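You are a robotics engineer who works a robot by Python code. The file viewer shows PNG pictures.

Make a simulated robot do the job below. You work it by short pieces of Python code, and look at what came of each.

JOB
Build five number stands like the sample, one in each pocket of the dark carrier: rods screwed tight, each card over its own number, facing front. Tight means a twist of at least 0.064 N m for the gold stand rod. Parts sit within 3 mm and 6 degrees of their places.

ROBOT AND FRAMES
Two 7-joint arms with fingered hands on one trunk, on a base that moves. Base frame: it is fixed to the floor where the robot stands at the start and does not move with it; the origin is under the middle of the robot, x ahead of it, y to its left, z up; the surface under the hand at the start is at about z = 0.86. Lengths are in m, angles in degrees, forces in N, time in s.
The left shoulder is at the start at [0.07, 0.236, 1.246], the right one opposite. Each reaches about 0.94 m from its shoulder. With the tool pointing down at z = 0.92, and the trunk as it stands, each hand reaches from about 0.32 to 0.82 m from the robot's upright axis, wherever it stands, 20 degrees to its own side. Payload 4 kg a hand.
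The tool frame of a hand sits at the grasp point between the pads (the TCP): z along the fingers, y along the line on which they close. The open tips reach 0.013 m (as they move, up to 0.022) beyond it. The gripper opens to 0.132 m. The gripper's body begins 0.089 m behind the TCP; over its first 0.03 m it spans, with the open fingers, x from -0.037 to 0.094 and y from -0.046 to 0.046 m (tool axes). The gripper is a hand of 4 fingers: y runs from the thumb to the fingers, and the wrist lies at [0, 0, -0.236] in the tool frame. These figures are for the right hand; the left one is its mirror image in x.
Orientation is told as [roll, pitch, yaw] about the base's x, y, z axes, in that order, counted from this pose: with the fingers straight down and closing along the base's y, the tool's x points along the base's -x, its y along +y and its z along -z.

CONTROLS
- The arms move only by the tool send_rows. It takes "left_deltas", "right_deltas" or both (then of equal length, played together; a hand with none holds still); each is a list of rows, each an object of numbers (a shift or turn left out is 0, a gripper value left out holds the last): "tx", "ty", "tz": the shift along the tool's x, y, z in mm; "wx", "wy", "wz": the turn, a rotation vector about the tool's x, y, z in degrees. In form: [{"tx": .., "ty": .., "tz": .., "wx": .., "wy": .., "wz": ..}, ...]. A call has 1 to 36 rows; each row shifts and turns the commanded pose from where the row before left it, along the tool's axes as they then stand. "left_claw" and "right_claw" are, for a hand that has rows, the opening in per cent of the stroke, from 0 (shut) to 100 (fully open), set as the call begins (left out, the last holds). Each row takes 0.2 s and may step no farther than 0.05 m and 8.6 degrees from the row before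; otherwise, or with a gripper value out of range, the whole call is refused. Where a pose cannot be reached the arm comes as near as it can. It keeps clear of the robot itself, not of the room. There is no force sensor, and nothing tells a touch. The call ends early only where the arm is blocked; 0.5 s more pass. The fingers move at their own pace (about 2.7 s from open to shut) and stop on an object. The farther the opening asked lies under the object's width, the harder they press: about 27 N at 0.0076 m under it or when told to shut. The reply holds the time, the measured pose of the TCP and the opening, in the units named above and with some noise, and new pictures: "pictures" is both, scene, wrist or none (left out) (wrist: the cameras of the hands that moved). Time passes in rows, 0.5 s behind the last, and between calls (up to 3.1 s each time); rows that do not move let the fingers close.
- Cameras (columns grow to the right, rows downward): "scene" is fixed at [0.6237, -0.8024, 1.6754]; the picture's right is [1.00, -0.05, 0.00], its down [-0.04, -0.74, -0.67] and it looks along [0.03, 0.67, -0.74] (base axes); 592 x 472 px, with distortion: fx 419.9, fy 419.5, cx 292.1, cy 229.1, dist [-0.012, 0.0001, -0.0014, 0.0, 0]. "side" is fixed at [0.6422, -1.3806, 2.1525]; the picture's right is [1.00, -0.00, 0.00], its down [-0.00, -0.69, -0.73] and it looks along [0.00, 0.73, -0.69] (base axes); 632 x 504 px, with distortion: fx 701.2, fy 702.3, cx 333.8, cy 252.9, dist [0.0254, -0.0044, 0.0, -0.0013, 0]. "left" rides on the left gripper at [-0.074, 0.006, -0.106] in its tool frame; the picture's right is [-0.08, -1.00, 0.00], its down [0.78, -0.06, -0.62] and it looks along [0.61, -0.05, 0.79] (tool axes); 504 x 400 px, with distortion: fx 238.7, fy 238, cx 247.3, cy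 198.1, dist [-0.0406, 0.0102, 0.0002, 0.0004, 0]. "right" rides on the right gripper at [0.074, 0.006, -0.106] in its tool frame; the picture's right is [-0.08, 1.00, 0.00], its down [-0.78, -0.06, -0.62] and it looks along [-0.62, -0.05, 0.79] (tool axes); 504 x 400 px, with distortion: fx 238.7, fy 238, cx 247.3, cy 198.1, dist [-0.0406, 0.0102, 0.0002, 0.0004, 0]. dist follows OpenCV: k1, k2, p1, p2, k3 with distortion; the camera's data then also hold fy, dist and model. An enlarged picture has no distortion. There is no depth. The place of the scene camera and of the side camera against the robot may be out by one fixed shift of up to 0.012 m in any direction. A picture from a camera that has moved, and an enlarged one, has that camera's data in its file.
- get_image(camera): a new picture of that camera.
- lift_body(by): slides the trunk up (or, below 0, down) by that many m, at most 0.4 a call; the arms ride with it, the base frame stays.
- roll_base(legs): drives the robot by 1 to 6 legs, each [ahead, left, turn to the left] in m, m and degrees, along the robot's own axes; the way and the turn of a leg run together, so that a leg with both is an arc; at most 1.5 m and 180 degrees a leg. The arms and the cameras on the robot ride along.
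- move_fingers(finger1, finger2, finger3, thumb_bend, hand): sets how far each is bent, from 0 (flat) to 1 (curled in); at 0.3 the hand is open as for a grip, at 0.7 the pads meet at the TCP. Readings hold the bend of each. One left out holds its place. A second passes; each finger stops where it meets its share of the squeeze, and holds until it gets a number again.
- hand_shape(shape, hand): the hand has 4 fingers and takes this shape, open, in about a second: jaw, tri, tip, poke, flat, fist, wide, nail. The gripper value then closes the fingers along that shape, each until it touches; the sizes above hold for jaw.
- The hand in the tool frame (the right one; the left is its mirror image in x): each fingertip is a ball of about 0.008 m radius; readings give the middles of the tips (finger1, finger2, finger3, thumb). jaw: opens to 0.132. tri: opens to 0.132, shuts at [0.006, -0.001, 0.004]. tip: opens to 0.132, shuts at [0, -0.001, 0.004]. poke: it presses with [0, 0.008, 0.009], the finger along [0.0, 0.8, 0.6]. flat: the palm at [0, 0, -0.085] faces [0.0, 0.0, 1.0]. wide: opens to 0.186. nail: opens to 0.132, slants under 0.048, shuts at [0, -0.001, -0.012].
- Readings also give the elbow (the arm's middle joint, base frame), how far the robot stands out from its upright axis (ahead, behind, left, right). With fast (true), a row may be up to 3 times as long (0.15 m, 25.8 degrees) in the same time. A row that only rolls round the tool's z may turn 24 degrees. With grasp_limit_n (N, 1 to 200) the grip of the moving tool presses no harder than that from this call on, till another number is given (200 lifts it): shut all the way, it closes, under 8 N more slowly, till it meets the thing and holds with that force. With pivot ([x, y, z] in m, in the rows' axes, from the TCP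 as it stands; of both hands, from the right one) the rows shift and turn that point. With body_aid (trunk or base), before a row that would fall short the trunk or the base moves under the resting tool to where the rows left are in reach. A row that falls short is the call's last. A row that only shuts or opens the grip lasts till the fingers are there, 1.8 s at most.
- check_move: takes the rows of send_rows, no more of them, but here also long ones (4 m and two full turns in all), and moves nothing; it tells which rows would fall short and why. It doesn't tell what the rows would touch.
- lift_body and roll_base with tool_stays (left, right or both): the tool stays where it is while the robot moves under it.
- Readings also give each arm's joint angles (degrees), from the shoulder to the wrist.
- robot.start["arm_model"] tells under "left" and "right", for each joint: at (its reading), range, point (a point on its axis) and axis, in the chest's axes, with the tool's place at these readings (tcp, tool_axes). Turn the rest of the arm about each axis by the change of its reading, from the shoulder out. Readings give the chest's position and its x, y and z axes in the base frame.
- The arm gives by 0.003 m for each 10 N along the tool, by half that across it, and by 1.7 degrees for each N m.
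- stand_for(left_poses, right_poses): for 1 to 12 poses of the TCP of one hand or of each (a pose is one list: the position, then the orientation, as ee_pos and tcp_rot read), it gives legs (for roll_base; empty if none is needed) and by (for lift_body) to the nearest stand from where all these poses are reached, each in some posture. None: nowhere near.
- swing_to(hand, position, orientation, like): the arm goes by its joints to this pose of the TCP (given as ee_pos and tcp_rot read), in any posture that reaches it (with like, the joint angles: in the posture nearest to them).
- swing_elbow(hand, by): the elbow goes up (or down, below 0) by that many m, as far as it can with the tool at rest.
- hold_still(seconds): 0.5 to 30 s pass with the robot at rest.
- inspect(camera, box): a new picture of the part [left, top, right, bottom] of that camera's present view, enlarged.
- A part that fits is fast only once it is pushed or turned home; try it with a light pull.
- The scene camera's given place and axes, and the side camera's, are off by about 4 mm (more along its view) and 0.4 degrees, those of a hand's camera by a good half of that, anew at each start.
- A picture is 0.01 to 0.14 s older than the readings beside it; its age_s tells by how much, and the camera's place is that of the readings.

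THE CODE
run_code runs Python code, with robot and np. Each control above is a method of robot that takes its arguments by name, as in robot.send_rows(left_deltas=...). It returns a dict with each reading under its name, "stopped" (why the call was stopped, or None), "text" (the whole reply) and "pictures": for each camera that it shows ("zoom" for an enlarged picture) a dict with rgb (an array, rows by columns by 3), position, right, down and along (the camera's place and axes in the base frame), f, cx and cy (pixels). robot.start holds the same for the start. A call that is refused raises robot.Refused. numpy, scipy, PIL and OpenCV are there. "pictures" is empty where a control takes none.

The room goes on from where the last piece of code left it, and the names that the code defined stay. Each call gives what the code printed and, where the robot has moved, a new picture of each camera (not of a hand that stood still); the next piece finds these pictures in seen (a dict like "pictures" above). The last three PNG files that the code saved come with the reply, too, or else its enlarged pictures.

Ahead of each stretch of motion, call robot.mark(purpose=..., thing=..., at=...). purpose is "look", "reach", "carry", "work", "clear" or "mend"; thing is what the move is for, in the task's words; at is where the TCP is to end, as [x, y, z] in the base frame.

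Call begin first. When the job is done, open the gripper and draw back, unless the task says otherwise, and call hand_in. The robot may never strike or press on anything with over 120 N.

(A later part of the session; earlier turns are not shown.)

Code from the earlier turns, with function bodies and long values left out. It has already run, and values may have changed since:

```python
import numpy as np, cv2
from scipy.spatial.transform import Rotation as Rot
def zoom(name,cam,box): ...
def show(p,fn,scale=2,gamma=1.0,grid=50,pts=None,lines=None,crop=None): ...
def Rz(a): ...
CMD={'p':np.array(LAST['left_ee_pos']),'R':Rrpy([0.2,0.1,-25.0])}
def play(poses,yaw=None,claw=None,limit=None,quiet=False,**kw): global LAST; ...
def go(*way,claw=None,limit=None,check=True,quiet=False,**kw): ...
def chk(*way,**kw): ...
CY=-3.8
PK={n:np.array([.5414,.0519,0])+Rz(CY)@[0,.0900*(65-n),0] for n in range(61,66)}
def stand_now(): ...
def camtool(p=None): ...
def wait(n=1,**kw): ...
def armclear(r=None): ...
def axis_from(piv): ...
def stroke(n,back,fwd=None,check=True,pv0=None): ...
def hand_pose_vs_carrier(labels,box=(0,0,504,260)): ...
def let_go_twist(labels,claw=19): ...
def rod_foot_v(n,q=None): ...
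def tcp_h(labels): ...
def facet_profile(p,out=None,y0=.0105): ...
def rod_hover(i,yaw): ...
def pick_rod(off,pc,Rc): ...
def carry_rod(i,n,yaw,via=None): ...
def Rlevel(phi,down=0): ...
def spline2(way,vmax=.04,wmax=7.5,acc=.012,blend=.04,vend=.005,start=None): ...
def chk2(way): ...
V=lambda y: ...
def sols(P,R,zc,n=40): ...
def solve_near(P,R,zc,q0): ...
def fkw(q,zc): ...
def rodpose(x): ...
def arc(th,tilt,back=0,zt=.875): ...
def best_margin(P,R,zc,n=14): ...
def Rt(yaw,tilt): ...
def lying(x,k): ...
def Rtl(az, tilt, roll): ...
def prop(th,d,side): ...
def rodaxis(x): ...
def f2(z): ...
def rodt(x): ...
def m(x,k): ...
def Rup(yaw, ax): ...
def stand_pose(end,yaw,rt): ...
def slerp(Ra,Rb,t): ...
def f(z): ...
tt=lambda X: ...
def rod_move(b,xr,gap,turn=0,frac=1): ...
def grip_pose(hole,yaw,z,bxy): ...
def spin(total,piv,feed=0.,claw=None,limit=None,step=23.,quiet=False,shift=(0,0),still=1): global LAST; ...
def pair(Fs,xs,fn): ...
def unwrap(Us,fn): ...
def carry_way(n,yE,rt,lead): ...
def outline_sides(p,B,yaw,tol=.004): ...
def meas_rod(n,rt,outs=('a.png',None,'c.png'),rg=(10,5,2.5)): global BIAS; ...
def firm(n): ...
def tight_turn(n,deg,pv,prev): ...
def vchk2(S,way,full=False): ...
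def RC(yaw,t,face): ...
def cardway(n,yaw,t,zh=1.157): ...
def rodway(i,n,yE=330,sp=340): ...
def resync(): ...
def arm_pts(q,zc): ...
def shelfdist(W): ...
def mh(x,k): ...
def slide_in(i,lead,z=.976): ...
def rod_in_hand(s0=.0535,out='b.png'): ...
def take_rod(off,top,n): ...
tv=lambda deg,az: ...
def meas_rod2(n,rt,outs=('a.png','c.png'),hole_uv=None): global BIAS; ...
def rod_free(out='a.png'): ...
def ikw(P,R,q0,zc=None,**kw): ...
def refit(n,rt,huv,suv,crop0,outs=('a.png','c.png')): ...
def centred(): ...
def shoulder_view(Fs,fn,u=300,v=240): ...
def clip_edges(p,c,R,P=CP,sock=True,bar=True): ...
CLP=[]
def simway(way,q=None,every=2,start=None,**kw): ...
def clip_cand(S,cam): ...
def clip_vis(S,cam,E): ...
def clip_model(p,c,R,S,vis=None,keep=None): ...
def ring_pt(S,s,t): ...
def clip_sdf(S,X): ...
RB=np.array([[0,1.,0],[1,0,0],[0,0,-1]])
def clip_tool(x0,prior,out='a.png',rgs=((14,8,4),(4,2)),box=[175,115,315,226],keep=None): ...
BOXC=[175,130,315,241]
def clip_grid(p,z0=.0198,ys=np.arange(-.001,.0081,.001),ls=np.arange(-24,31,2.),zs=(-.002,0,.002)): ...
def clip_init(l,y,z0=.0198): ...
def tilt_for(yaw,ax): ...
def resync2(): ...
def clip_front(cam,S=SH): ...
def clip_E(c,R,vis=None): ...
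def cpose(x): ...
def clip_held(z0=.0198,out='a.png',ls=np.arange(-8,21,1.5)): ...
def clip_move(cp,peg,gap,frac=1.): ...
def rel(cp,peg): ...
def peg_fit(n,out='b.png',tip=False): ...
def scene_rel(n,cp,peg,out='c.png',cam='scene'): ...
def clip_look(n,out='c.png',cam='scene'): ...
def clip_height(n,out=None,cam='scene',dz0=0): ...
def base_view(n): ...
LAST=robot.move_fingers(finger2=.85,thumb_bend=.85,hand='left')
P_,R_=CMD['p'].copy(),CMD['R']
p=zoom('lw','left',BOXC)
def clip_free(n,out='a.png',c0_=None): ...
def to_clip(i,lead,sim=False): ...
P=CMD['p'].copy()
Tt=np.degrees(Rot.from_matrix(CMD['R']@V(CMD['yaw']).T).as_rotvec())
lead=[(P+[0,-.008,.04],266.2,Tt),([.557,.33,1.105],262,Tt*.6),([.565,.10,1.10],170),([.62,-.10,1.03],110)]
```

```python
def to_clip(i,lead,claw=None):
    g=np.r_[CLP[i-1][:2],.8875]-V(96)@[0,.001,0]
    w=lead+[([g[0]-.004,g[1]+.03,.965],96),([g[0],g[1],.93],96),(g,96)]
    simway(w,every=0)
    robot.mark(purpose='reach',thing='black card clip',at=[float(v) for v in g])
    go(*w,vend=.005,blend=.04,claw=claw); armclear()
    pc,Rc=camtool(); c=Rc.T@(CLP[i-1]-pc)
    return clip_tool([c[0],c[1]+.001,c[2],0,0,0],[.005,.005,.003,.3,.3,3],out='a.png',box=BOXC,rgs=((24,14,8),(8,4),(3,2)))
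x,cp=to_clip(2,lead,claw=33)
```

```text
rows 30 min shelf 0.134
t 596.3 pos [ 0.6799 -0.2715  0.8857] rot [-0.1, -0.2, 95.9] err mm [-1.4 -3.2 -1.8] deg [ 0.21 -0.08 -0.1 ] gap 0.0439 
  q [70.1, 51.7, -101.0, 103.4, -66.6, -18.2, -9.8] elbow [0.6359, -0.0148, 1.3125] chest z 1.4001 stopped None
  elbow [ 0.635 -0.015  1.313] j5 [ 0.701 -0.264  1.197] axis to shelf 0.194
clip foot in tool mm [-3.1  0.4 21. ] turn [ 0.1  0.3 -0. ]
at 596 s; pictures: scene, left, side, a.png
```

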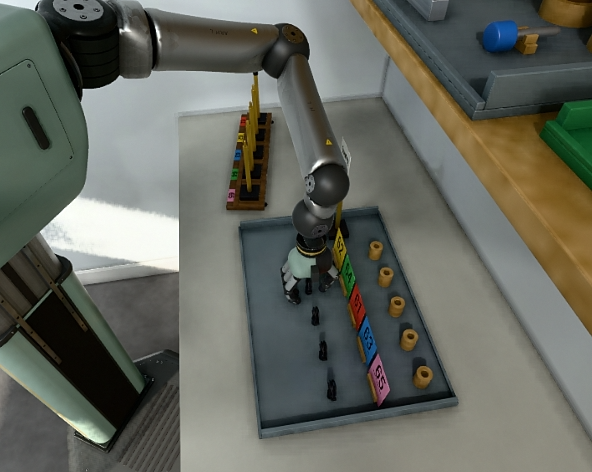

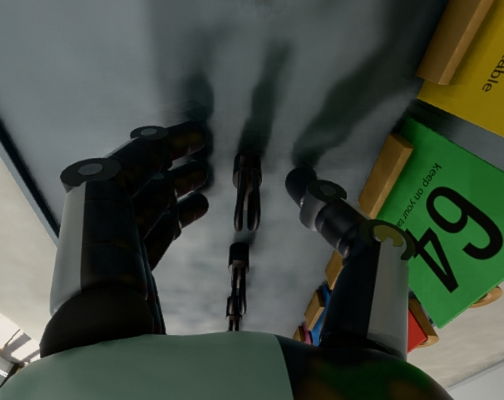

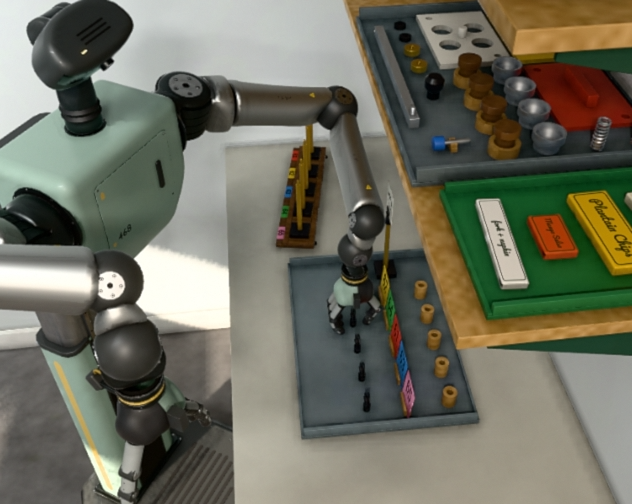

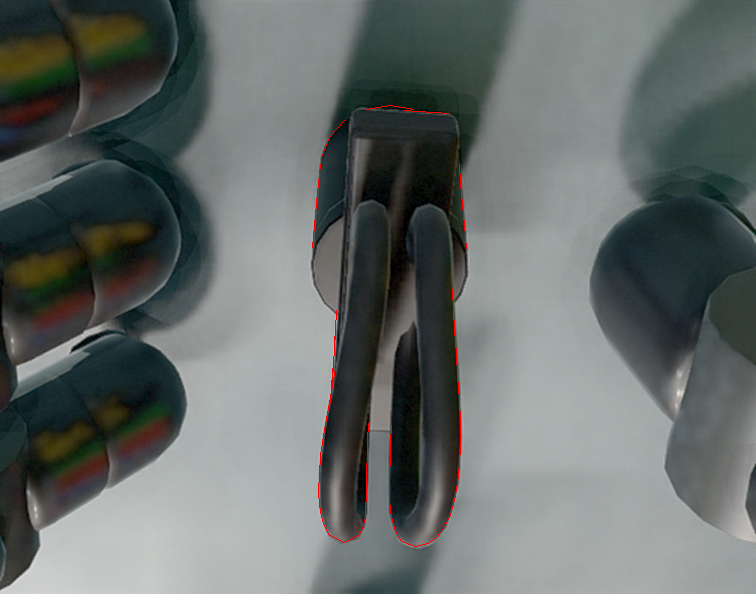

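```python
def grab_clip(x):
    P=CMD['p']+CMD['R']@[x[0],x[1]-.003,min(.003,max(-.001,x[2]-.0208))]
    play([(P,CMD['R'])],quiet=True); wait(2,claw=5,limit=12,quiet=True); t=np.array(LAST['left_fingertips']); print(t.tolist(),np.linalg.norm(t[1]-t[3]))
    return clip_held(z0=.0205)
x,cp=grab_clip(x)
```

```text
[[-0.0228, 0.0057, 0.0029], [-0.0001, 0.0166, 0.0058], [0.0225, 0.0066, 0.0028], [-0.0007, -0.0107, 0.002]] 0.02756972977742074
clip foot in tool mm [ 0.5  2.  20. ] turn [8.3 0.  0.5] axis at pinch [0.5 4.  6.1] score 14.7
at 599 s; pictures: scene, left, side, a.png
```

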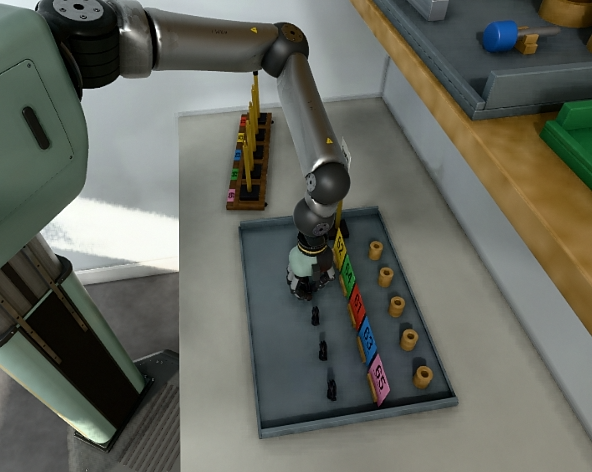

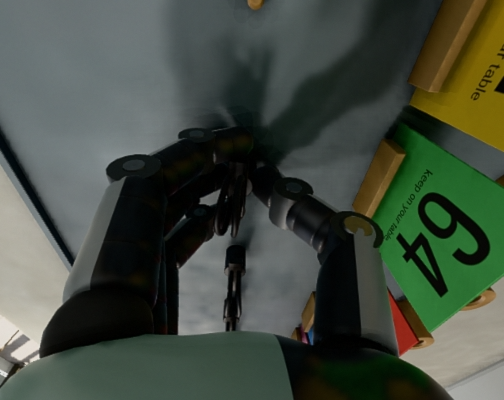

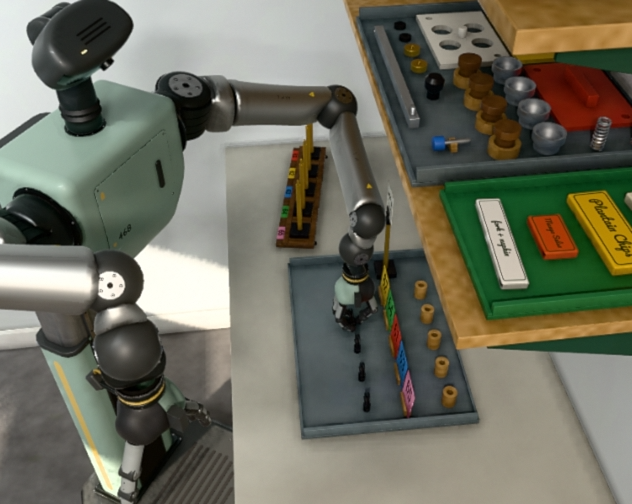

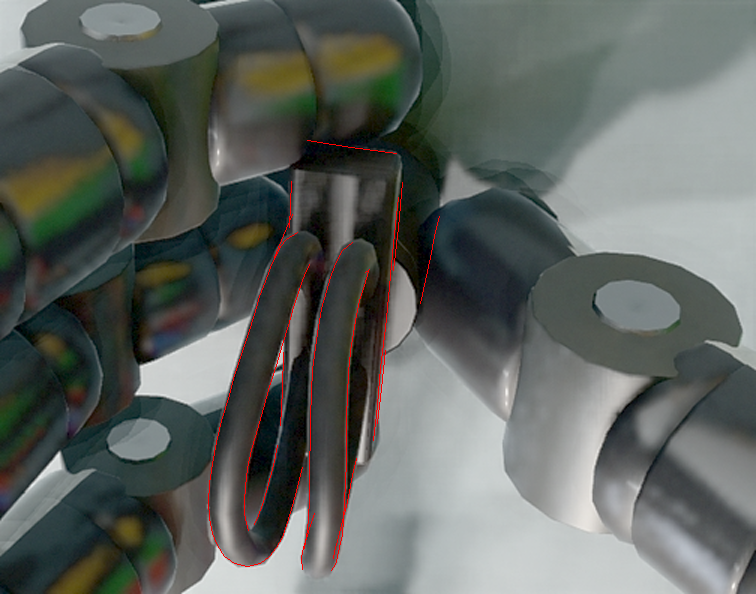

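```python
CYC=-4.5
def clip_move(cp,peg,gap,frac=1.):
    R=CMD['R']; c=CMD['p']+R@cp[0]; o=CMD['p']+R@peg[0]; Rc=R@cp[1]; up=R@peg[1]
    yw=np.degrees(np.arctan2(Rc[1,0],Rc[0,0])); want=CYC+180*round((yw-CYC)/180)
    w=np.cross(Rc[:,2],up); dR=Rot.from_rotvec(up*np.radians(want-yw)*frac).as_matrix()@Rot.from_rotvec(w*frac).as_matrix()
    return o+up*gap+dR@(CMD['p']-c),dR@R
def clip_meas(n):
    x,cp=clip_held(z0=.0205); x[5]*=.5; cp=cpose(x); peg=peg_fit(n); rel(cp,peg); d=scene_rel(n,cp,peg); return x,cp,peg,d
def carry_clip(n,lean=5.,bias=(0,-.003,.002)):
    k=PK[n]; P=CMD['p'].copy(); yaw=90+CYC; c,R=cpose(clip_init(lean,.0033,.0205)); ax=R[:,2]; Tt=tilt_for(yaw,ax)
    E=np.r_[k[:2],1.0435+.026]-Rup(yaw,ax)@c-bias
    w=[([P[0],P[1],.945],96),([P[0]-.03,P[1]+.09,1.0],94),([.575,-.04,1.095],88,Tt*.6),([E[0]-.003,E[1]-.03,1.105],yaw,Tt),(E,yaw,Tt)]
    if n==65: w[2]=([.59,-.06,1.08],88,Tt*.6)
    simway(w,every=0,vend=.005,blend=.04)
    robot.mark(purpose='carry',thing='black card clip',at=[float(k[0]),float(k[1]),1.063])
    go(*w,vend=.005,blend=.04); armclear(); print(LAST['left_fingertips']); return clip_meas(n)
x,cp,peg,d=carry_clip(62)
```

```text
rows 20 min shelf 0.104
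left hand would fall short: row 8, 9, 10, 11, 12, 13, 14, 15, 16, 17, 18, 19 (row 8: joint 3, 5 at its end (1 is at the shoulder); short by 0.028 m and 1.0 degrees; another posture of the arm reaches the last pose; with body_aid the robot looks for a place from which the rows are in reach)
left fingertips at the last pose, as now bent (base frame): [[0.557, 0.345, 1.087], [0.545, 0.322, 1.085], [0.553, 0.299, 1.087], [0.573, 0.32, 1.087]]
Traceback (most recent call last):
  File "code253", line 18, in <module>
    x,cp,peg,d=carry_clip(62)
               ~~~~~~~~~~^^^^
  File "code253", line 17, in carry_clip
    go(*w,vend=.005,blend=.04); armclear(); print(LAST['left_fingertips']); return clip_meas(n)
    ~~^^^^^^^^^^^^^^^^^^^^^^^^
  File "code19", line 72, in go
    print(c['text']); raise RuntimeError('not in reach')
                      ^^^^^^^^^^^^^^^^^^^^^^^^^^^^^^^^^^
RuntimeError: not in reach
at 599 s; pictures: scene, side
```

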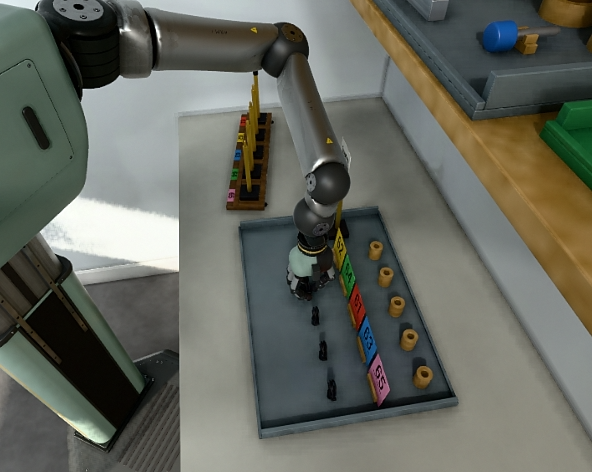

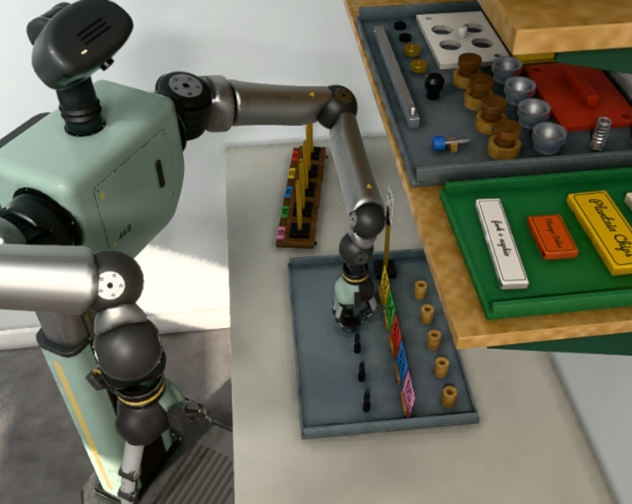

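```python
n=62; k=PK[n]; P=CMD['p'].copy(); yaw=90+CYC; c,R=cpose(clip_init(5,.0033,.0205)); ax=R[:,2]; Tt=tilt_for(yaw,ax); E=np.r_[k[:2],1.0435+.026]-Rup(yaw,ax)@c-[0,-.003,.002]
cands={
'a':[([P[0],P[1],.945],96),([.63,-.12,.98],94),([.60,.0,1.04],90),([.575,.12,1.10],yaw),([E[0],E[1]-.03,1.105],yaw,Tt),(E,yaw,Tt)],
'b':[([P[0],P[1],.945],96),([.64,-.12,.98],94),([.61,.05,1.02],90),([.595,.2,1.09],yaw),([E[0],E[1]-.02,1.105],yaw,Tt),(E,yaw,Tt)],
'c':[([P[0],P[1],.945],96),([.65,-.17,1.0],94),([.59,-.02,1.085],88),([.56,.1,1.10],yaw),([E[0],E[1]-.03,1.105],yaw,Tt),(E,yaw,Tt)],
'd':[([P[0],P[1],.945],96),([.65,-.17,1.0],110),([.59,-.02,1.085],125),([.56,.1,1.10],110),([E[0],E[1]-.03,1.105],yaw,Tt),(E,yaw,Tt)],
'e':[([P[0],P[1],.945],96),([.65,-.17,1.0],94,-Tt),([.59,-.02,1.085],88,-Tt*2),([.56,.1,1.10],yaw,-Tt),([E[0],E[1]-.03,1.105],yaw,Tt),(E,yaw,Tt)],
}
for nm,w in cands.items():
    print(nm,chk(*w,vend=.005,blend=.04)[1][:150]); simway(w,every=0,vend=.005,blend=.04)
simway(cands['a'],every=2,vend=.005,blend=.04)
```

```text
a every row is in reach
rows 19 min shelf 0.1
b every row is in reach
rows 19 min shelf 0.1
c every row is in reach
rows 20 min shelf 0.101
d every row is in reach
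rows 20 min shelf 0.101
e every row is in reach
rows 20 min shelf 0.102
[ 0.684 -0.265  0.901] elbow [ 0.63 -0.01  1.32] 0.186 [  71.   53. -100.  104.  -68.  -17.  -10.] 0.0
[ 0.671 -0.232  0.953] elbow [0.62 0.03 1.35] 0.162 [ 76.  61. -99. 114. -74. -15.  -7.] 0.0
[ 0.643 -0.155  0.971] elbow [0.57 0.1  1.37] 0.162 [ 77.  75. -99. 124. -73. -15. -14.] 0.0
[ 0.62 -0.08  1.  ] elbow [0.49 0.16 1.39] 0.182 [ 78.  91. -98. 129. -75. -12. -26.] 0.0
[ 0.602 -0.007  1.037] elbow [0.41 0.19 1.41] 0.165 [ 81. 106. -94. 131. -79.  -7. -41.] 0.0
[0.586 0.067 1.073] elbow [0.34 0.2  1.42] 0.138 [ 81. 118. -88. 128. -83.  -0. -58.] 0.0001
[0.573 0.145 1.1  ] elbow [0.3  0.2  1.45] 0.118 [ 75. 125. -82. 118. -83.   5. -75.] 0.0001
[0.568 0.229 1.103] elbow [0.31 0.2  1.46] 0.105 [ 71. 125. -82. 102. -83.   9. -91.] 0.0001
[0.563 0.303 1.099] elbow [0.33 0.2  1.46] 0.102 [  67.  121.  -84.   84.  -82.   12. -105.] 0.0
[0.563 0.324 1.088] elbow [0.34 0.2  1.46] 0.111 [  66.  119.  -86.   79.  -80.   13. -109.] 0.0001
rows 19 min shelf 0.1
at 599 s; pictures: scene, side
```

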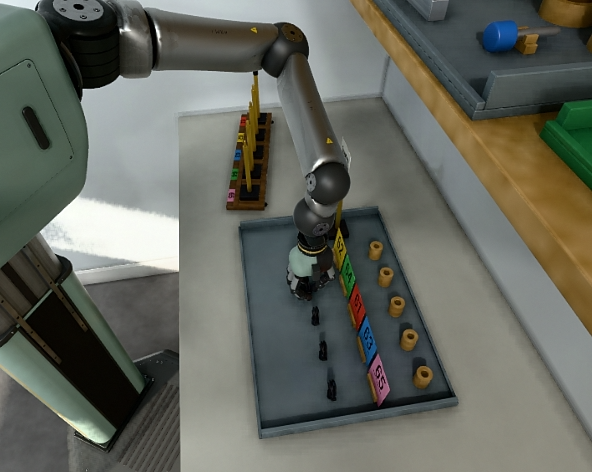

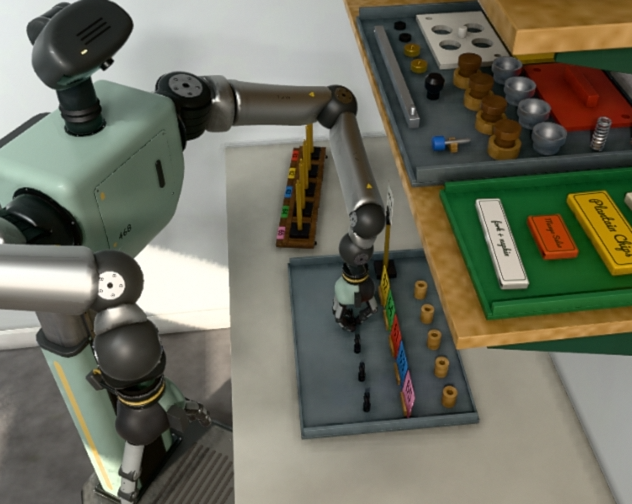

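```python
robot.mark(purpose='carry',thing='black card clip',at=[float(k[0]),float(k[1]),1.063])
w=[([P[0],P[1],.945],96),([.63,-.12,.98],94),([.598,.0,1.045],90),([.565,.12,1.097],yaw),([E[0]-.003,E[1]-.03,1.099],yaw,Tt),(E,yaw,Tt)]
go(*w,vend=.005,blend=.04); armclear(); print(LAST['left_fingertips']); x,cp,peg,d=clip_meas(62)
```

```text
t 603.8 pos [0.5583 0.3226 1.0914] rot [5.0, -0.6, 85.4] err mm [-4.8 -1.4  3.7] deg [ 0.6  -0.05 -0.1 ] gap 0.0086 
  q [47.2, 122.2, -83.7, 83.9, -65.6, 22.8, -102.0] elbow [0.3549, 0.1773, 1.5118] chest z 1.4023 stopped None
  elbow [0.353 0.182 1.512] j5 [0.588 0.29  1.399] axis to shelf 0.115
[[-0.023, 0.0094, 0.0049], [0.0004, 0.0145, 0.0057], [0.0238, 0.01, 0.0052], [0.0007, -0.0152, 0.0044]]
clip foot in tool mm [ 0.3  0.4 20.9] turn [4.  0.6 0. ] axis at pinch [0.1 1.4 6. ] score 13.2
shoulder [0.5589 0.3206 1.0435] in tool mm [ 0.7 -2.7 48.1]
foot from shoulder mm [-0.7  0.5 27.3] lean x,y [ 1.  -0.1] yaw -0.7
scene: clip off by [0.2 1.1] -> peg lower by 0.9 foot from shoulder [-0.6  0.9 28.2]
at 604 s; pictures: scene, left, side, a.png, b.png, c.png
```

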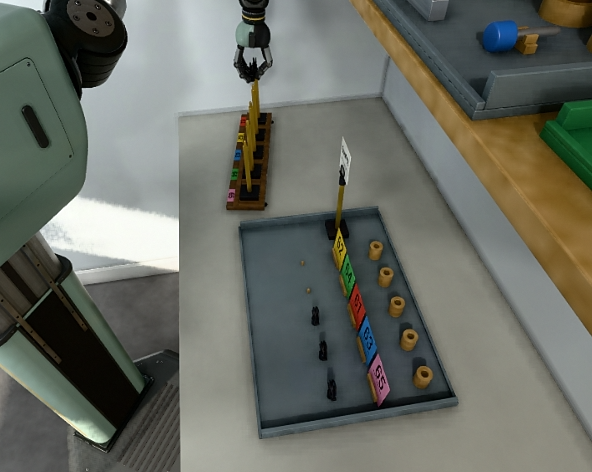

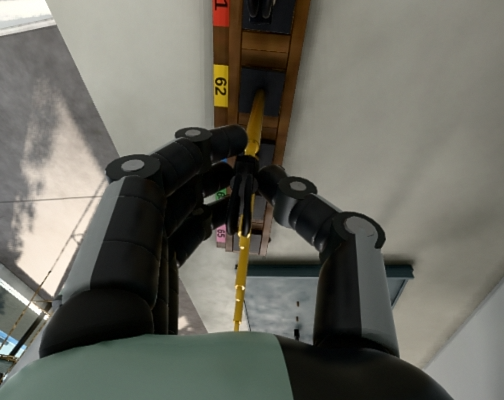

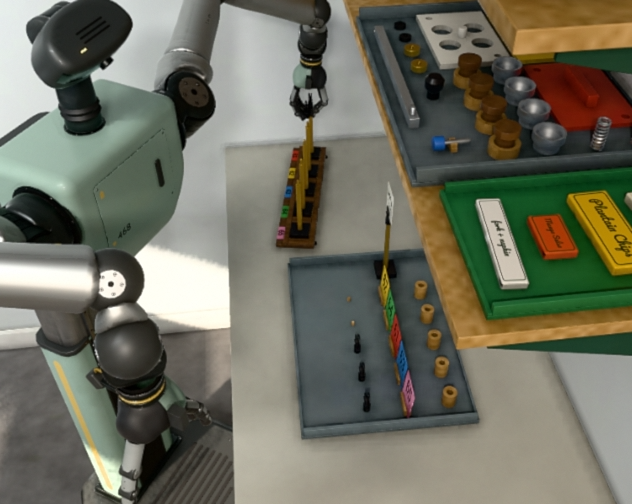

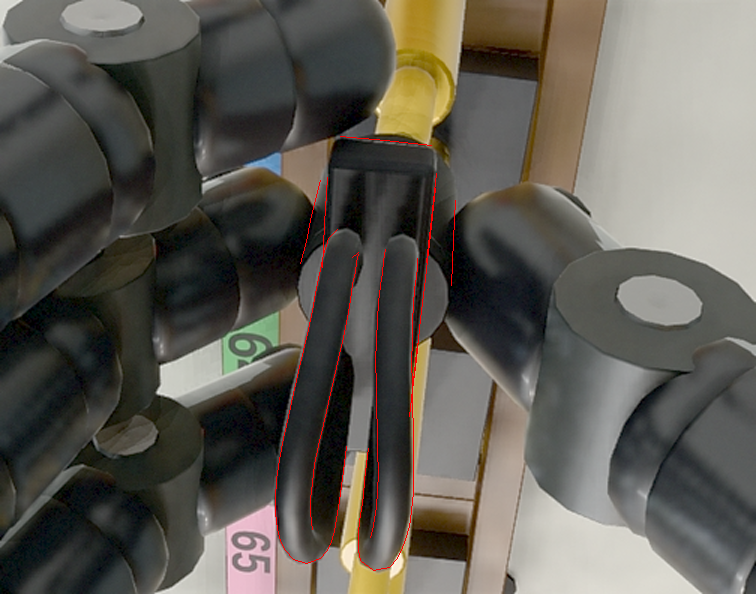

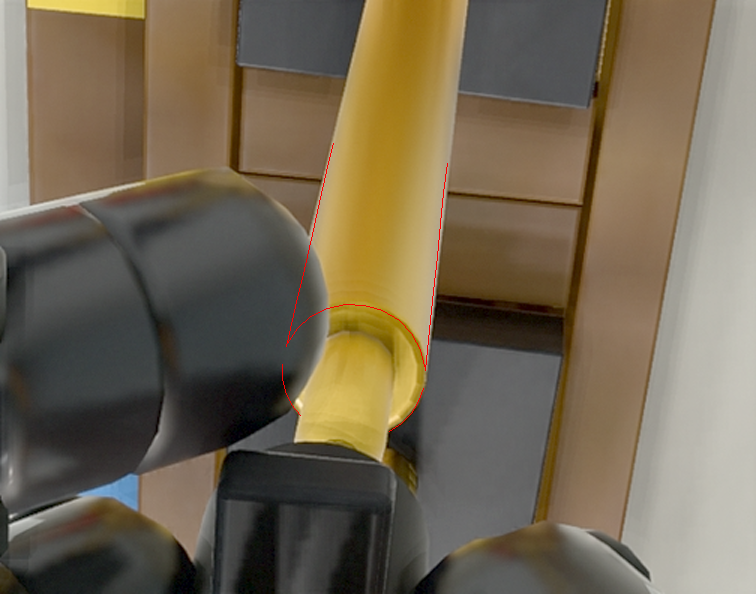

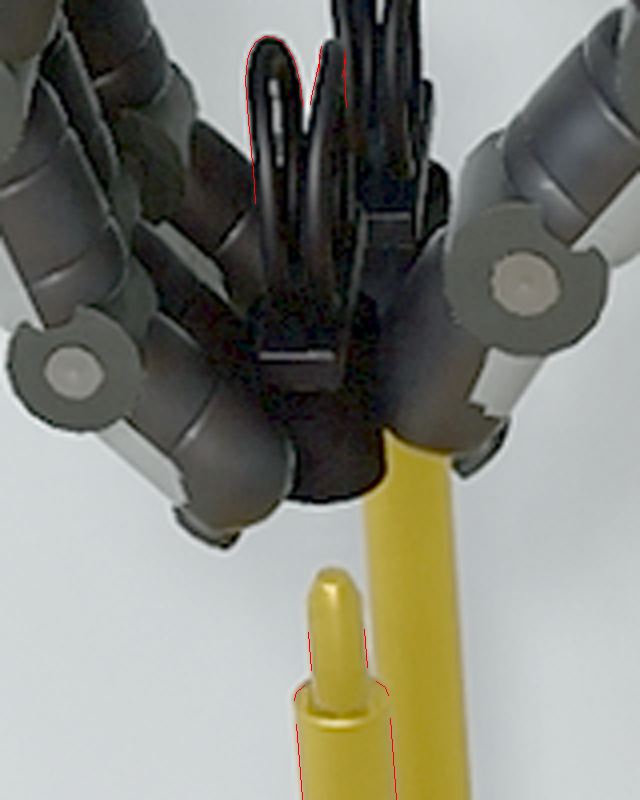

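```python
def seat_clip(n,cp,peg,d,over=.0035):
    robot.mark(purpose='work',thing='black card clip',at=[float(PK[n][0]),float(PK[n][1]),1.063])
    R=CMD['R']; pg=(cp[0]-R.T@(d+[0,.0004,.0012]),peg[1]); g0=d[2]+.0012; P_,R_=CMD['p'].copy(),CMD['R']
    Pa,Ra=clip_move(cp,pg,min(.021,g0-.002)); poses=[(P_+(Pa-P_)*t,slerp(R_,Ra,t)) for t in((.55,1) if np.linalg.norm(Pa-P_)>.005 else(1,))]
    poses+=[clip_move(cp,pg,g) for g in(.0175,.0135,.009,.004,0,-over)]
    play(poses); print(LAST['left_fingertips']); return clip_height(n,'c.png',dz0=-.0015)
seat_clip(62,cp,peg,d); x,cp=clip_held(z0=.019)
```

```text
t 605.9 pos [0.563  0.3205 1.0582] rot [4.3, -0.3, 85.5] err mm [-0.4 -2.2  3.4] deg [ 0.36  0.24 -0.  ] gap 0.0074 
  q [50.2, 119.8, -88.6, 83.1, -62.1, 21.3, -101.1] elbow [0.3605, 0.1796, 1.4936] chest z 1.3993 stopped None
[[-0.024, 0.0068, 0.0045], [0.0002, 0.0159, 0.0055], [0.0228, 0.0082, 0.0038], [-0.0005, -0.0128, 0.0027]]
clip 62 rod x [1.] ring top dx 0.9 dz -1.66
clip foot in tool mm [ 0.7  2.  19. ] turn [ 4.   1.2 -0.4] axis at pinch [0.4 2.9 6. ] score 14.0
at 606 s; pictures: scene, left, side, c.png, a.png
```

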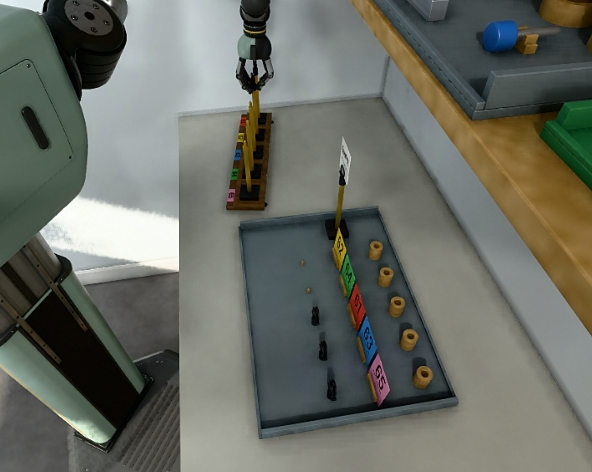

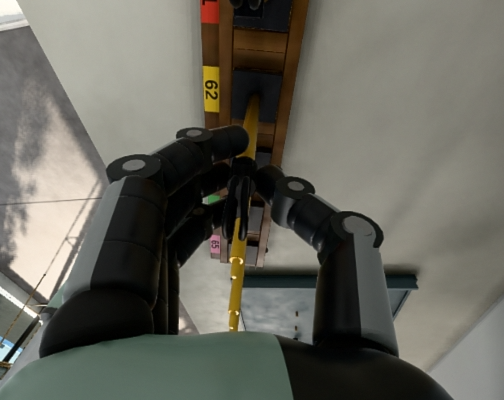

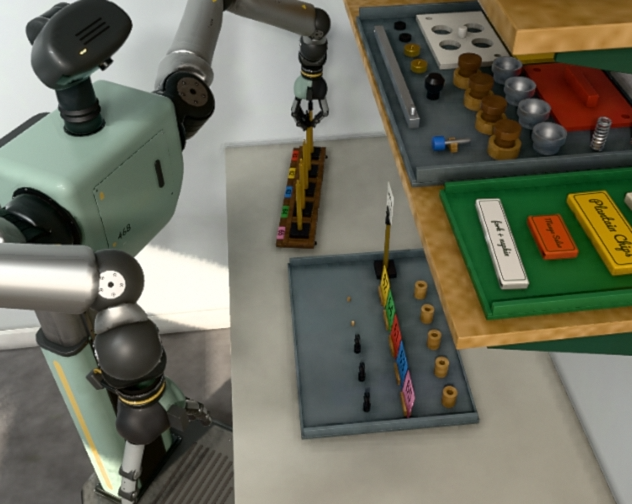

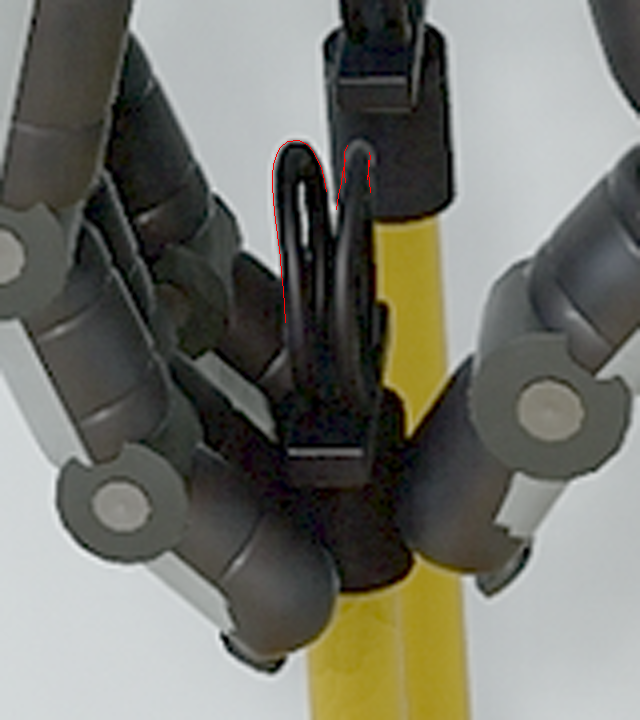

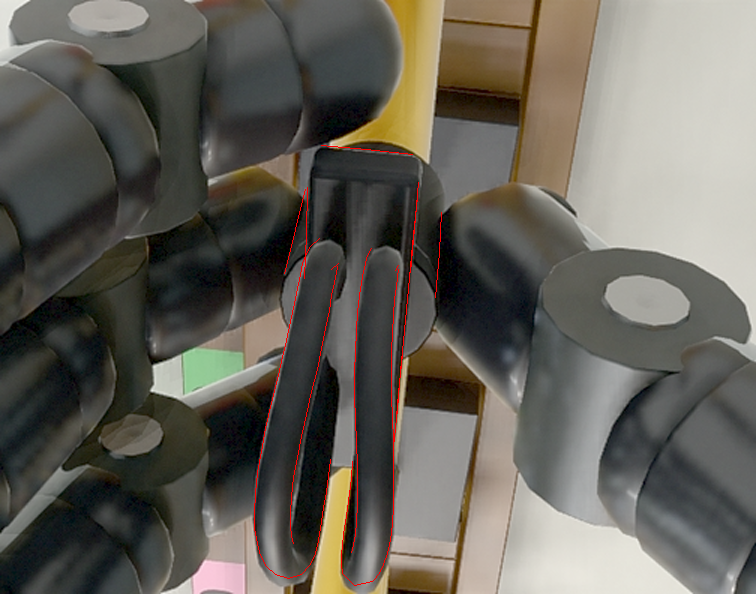

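```python
def free_clip(n):
    robot.mark(purpose='clear',thing='black card clip',at=[float(PK[n][0]),float(PK[n][1]-.06),1.10])
    wait(1,claw=33,quiet=True); clip_height(n,'c.png',dz0=-.0015); return clip_free(n)
x,cp=free_clip(62)
```

```text
clip 62 rod x [0.2] ring top dx 0.4 dz -1.54
clip foot in tool mm [-0.6  3.3 16.8] turn [ 4.3 -0.2 -0.8]
  world yaw -3.8 foot [0.5585 0.3204 1.0397]
at 608 s; pictures: scene, left, side, c.png, a.png
```

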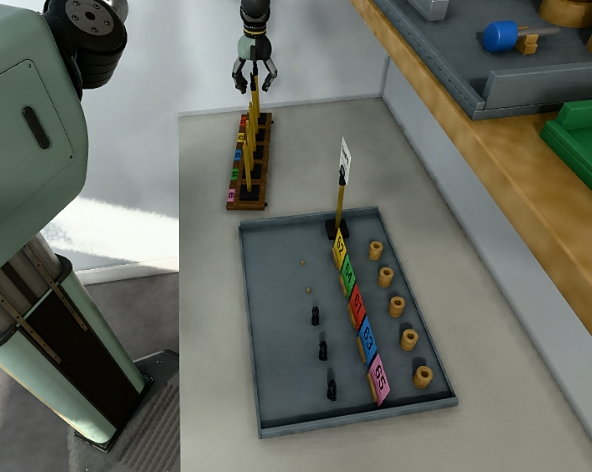

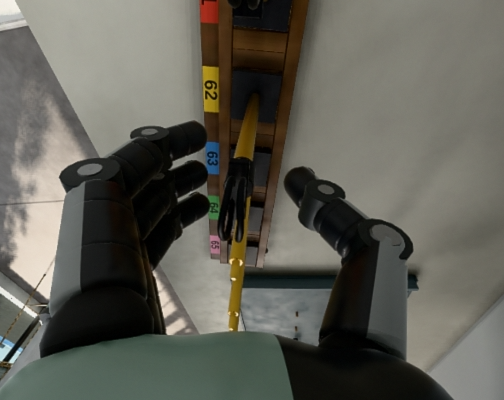

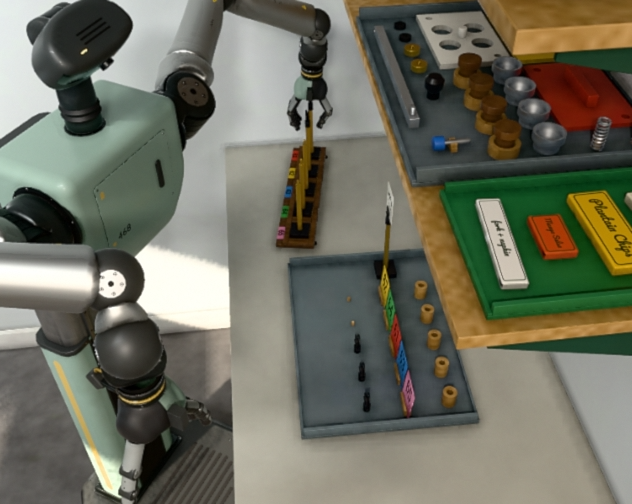

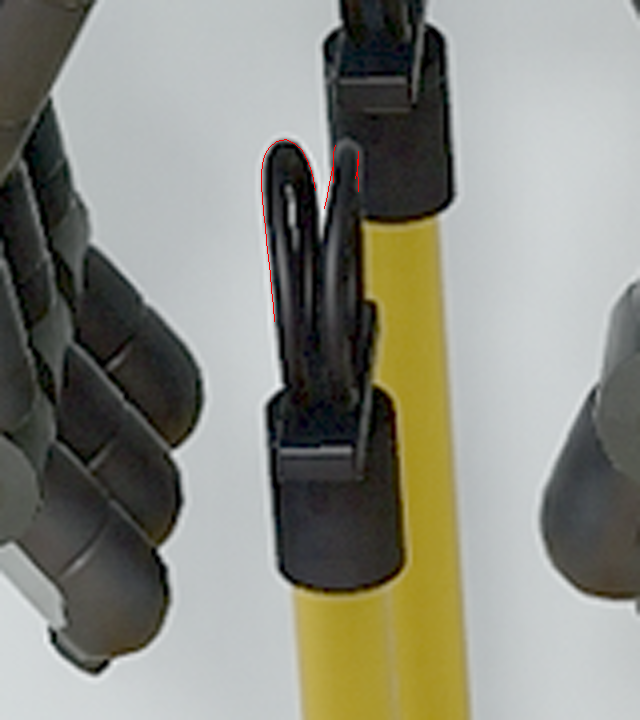

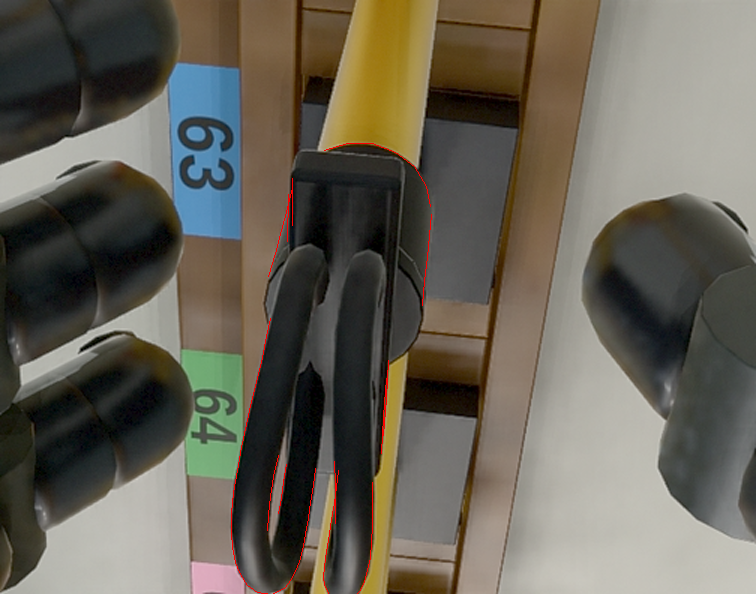

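```python
def lead_out(n):
    P=CMD['p'].copy(); Tt=np.degrees(Rot.from_matrix(CMD['R']@V(CMD['yaw']).T).as_rotvec())
    L=[(P+[-.0035,-.055,.033],CMD['yaw'],Tt*.8)]
    if n<=63: L+=[([.553,.07,1.09],88)]
    if n<=64: L+=[([.59,-.03,1.06],92)]
    else: L=[(P+[-.0035,-.06,.005],CMD['yaw'],Tt*.8)]
    return L+[([.645,-.19,1.0],96)]
def to_clip(i,lead,claw=None):
    g=np.r_[CLP[i-1][:2],.8875]-V(96)@[0,.002,0]+[.001,.002,0]
    w=lead+[([g[0]-.004,g[1]+.03,.96],96),([g[0],g[1],.925],96),(g,96)]
    q=simway(w,every=0,vend=.005,blend=.04)
    robot.mark(purpose='reach',thing='black card clip',at=[float(v) for v in g])
    go(*w,vend=.005,blend=.04,claw=claw); armclear()
    pc,Rc=camtool(); c=Rc.T@(CLP[i-1]-pc)
    return clip_tool([c[0],c[1]+.001,c[2],0,0,0],[.005,.005,.003,.3,.3,3],out='b.png',box=BOXC,rgs=((24,14,8),(8,4),(3,2)))
g=np.r_[CLP[2][:2],.8875]; simway(lead_out(62)+[([g[0]-.004,g[1]+.03,.96],96),(g,96)],every=2,vend=.005,blend=.04)
```

```text
[0.563 0.311 1.062] elbow [0.35 0.19 1.5 ] 0.141 [ 51. 121. -88.  86. -63.  20. -99.] 0.0
[0.559 0.247 1.087] elbow [0.32 0.18 1.51] 0.126 [ 54. 127. -83. 102. -66.  16. -90.] 0.0
[0.556 0.164 1.089] elbow [0.3  0.18 1.51] 0.136 [ 57. 129. -80. 118. -67.  10. -75.] 0.0
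[0.555 0.081 1.088] elbow [0.31 0.19 1.5 ] 0.147 [ 59. 127. -77. 132. -69.   5. -58.] 0.0
[0.577 0.004 1.07 ] elbow [0.38 0.19 1.47] 0.15 [ 58. 114. -72. 137. -73.  -0. -39.] 0.0
[ 0.604 -0.071  1.045] elbow [0.47 0.17 1.42] 0.159 [ 56.  97. -69. 136. -79.  -6. -23.] 0.0
[ 0.629 -0.145  1.017] elbow [0.55 0.12 1.37] 0.172 [ 64.  80. -77. 130. -83. -11. -11.] 0.0033
[ 0.654 -0.22   0.991] elbow [0.6  0.05 1.34] 0.171 [ 70.  65. -85. 121. -83. -14.  -4.] 0.0001
[ 0.677 -0.295  0.966] elbow [ 0.64 -0.02  1.32] 0.186 [ 70.  51. -87. 109. -83. -16.  -2.] 0.0
[ 0.687 -0.339  0.909] elbow [ 0.65 -0.07  1.29] 0.213 [ 66.  42. -89.  97. -77. -19.  -6.] 0.0
[ 0.688 -0.348  0.888] elbow [ 0.65 -0.08  1.28] 0.223 [ 65.  39. -90.  93. -74. -20.  -8.] 0.0
rows 21 min shelf 0.126
at 608 s; pictures: none, as the robot has not moved
```

```python
x,cp=to_clip(3,lead_out(62))
assert abs(x[0])<.007 and abs(x[1])<.009 and abs(x[5])<3
x,cp=grab_clip(x)
```

```text
rows 21 min shelf 0.126
t 612.9 pos [ 0.6895 -0.3468  0.8846] rot [0.1, -0.5, 95.8] err mm [-1.9 -1.1 -2.9] deg [ 0.49  0.15 -0.2 ] gap 0.0436 
  q [77.1, 38.6, -108.6, 95.7, -64.5, -12.6, -3.4] elbow [0.6601, -0.0944, 1.3228] chest z 1.3988 stopped None
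  elbow [ 0.661 -0.095  1.324] j5 [ 0.705 -0.344  1.199] axis to shelf 0.18
clip foot in tool mm [ 1.3  3.3 20.1] turn [ 0.3  0.5 -0.2]
[[-0.0221, 0.0078, 0.0025], [-0.0005, 0.0161, 0.0058], [0.0228, 0.007, 0.0026], [-0.0001, -0.0104, 0.0028]] 0.02667227024458173
clip foot in tool mm [-0.1  2.2 20.6] turn [ 8.6 -0.   0.3] axis at pinch [-0.1  4.4  6.2] score 13.3
at 615 s; pictures: scene, left, side, b.png, a.png
```

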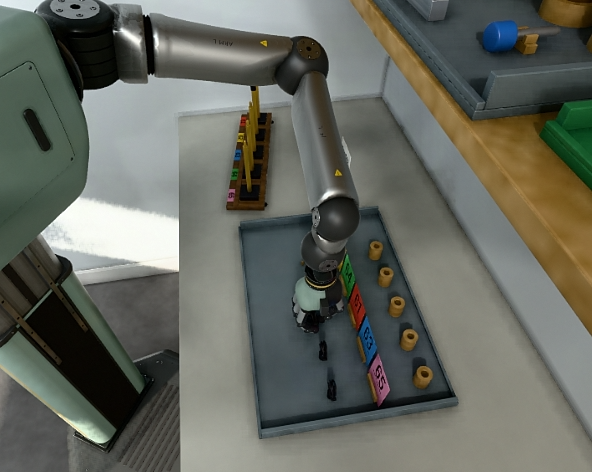

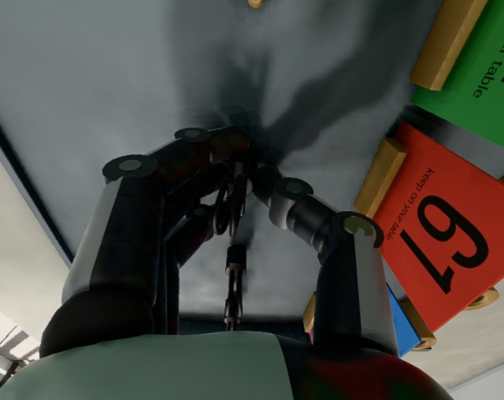

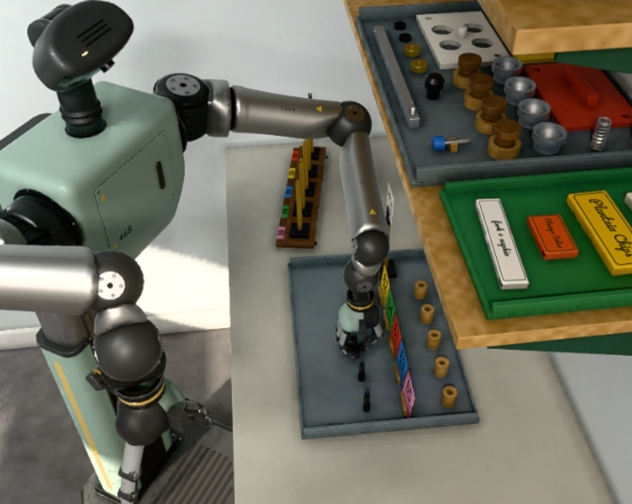

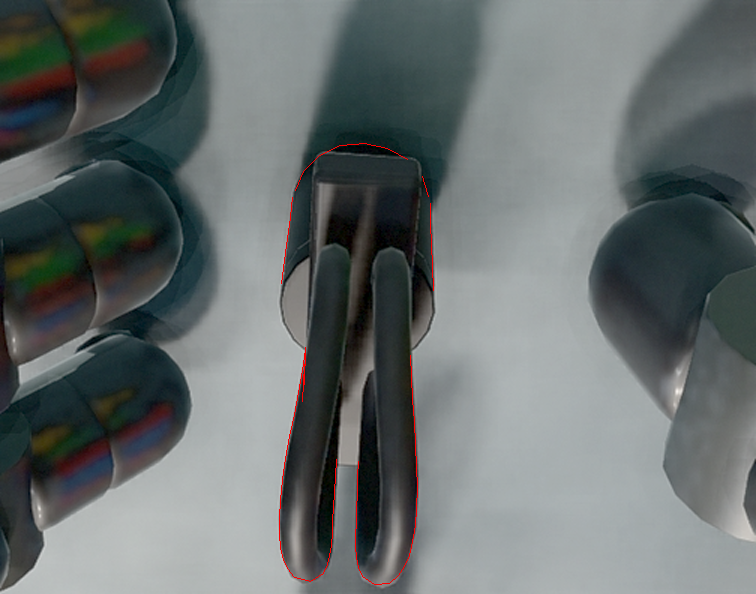

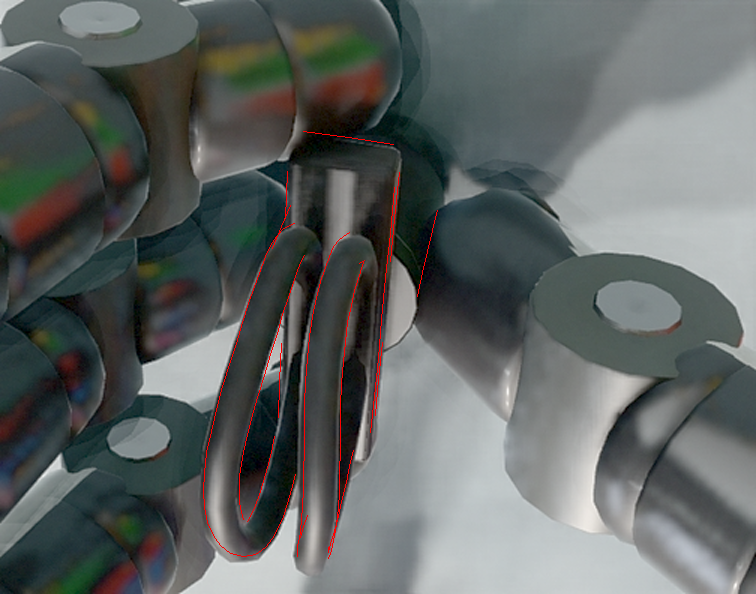

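```python
def carry_clip(n,lean=4.,bias=(-.002,-.002,.002)):
    k=PK[n]; P=CMD['p'].copy(); yaw=90+CYC; c,R=cpose(clip_init(lean,.002,.0208)); ax=R[:,2]; Tt=tilt_for(yaw,ax)
    E=np.r_[k[:2],1.0435+.024]-Rup(yaw,ax)@c-bias
    w=[([P[0],P[1],.945],96),([.635,-.14,.98],94)]
    if n==63: w+=[([.598,.0,1.045],90),([.563,.12,1.097],yaw,Tt*.5),([E[0]-.001,E[1]-.012,1.103],yaw,Tt)]
    if n==64: w+=[([.598,.0,1.05],90),([.566,.085,1.099],yaw,Tt*.5),([E[0],E[1]-.008,1.103],yaw,Tt)]
    if n==65: w+=[([.585,-.03,1.06],90),([E[0]+.004,E[1]-.012,1.103],yaw,Tt)]
    w+=[(E,yaw,Tt)]
    simway(w,every=0,vend=.004,blend=.04)
    robot.mark(purpose='carry',thing='black card clip',at=[float(k[0]),float(k[1]),1.063])
    go(*w,vend=.004,blend=.04); armclear(); print(LAST['left_fingertips']); return clip_meas(n)
x,cp,peg,d=carry_clip(63)
```

```text
rows 19 min shelf 0.113
t 620.2 pos [0.5557 0.231  1.0888] rot [3.8, -0.4, 85.3] err mm [-2.  -2.3  2.7] deg [ 0.38 -0.23 -0.2 ] gap 0.0074 
  q [49.9, 128.0, -81.2, 105.4, -64.2, 16.0, -87.0] elbow [0.3208, 0.1742, 1.5269] chest z 1.3988 stopped None
  elbow [0.32  0.176 1.524] j5 [0.572 0.208 1.399] axis to shelf 0.127
[[-0.0232, 0.0089, 0.0042], [0.0006, 0.0152, 0.0061], [0.022, 0.0086, 0.0038], [0.0005, -0.0131, 0.0033]]
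clip foot in tool mm [-0.1  1.3 21.9] turn [ 5.4 -1.1 -0.2] axis at pinch [0.2 2.7 6.1] score 14.4
shoulder [0.5521 0.2315 1.0435] in tool mm [ 0.3  0.2 46.6]
foot from shoulder mm [ 0.7  0.3 24.8] lean x,y [-1.7 -1.4] yaw -0.7
scene: clip off by [0.5 2.9] -> peg lower by 2.3 foot from shoulder [ 0.8  1.4 27. ]
at 620 s; pictures: scene, left, side, a.png, b.png, c.png
```

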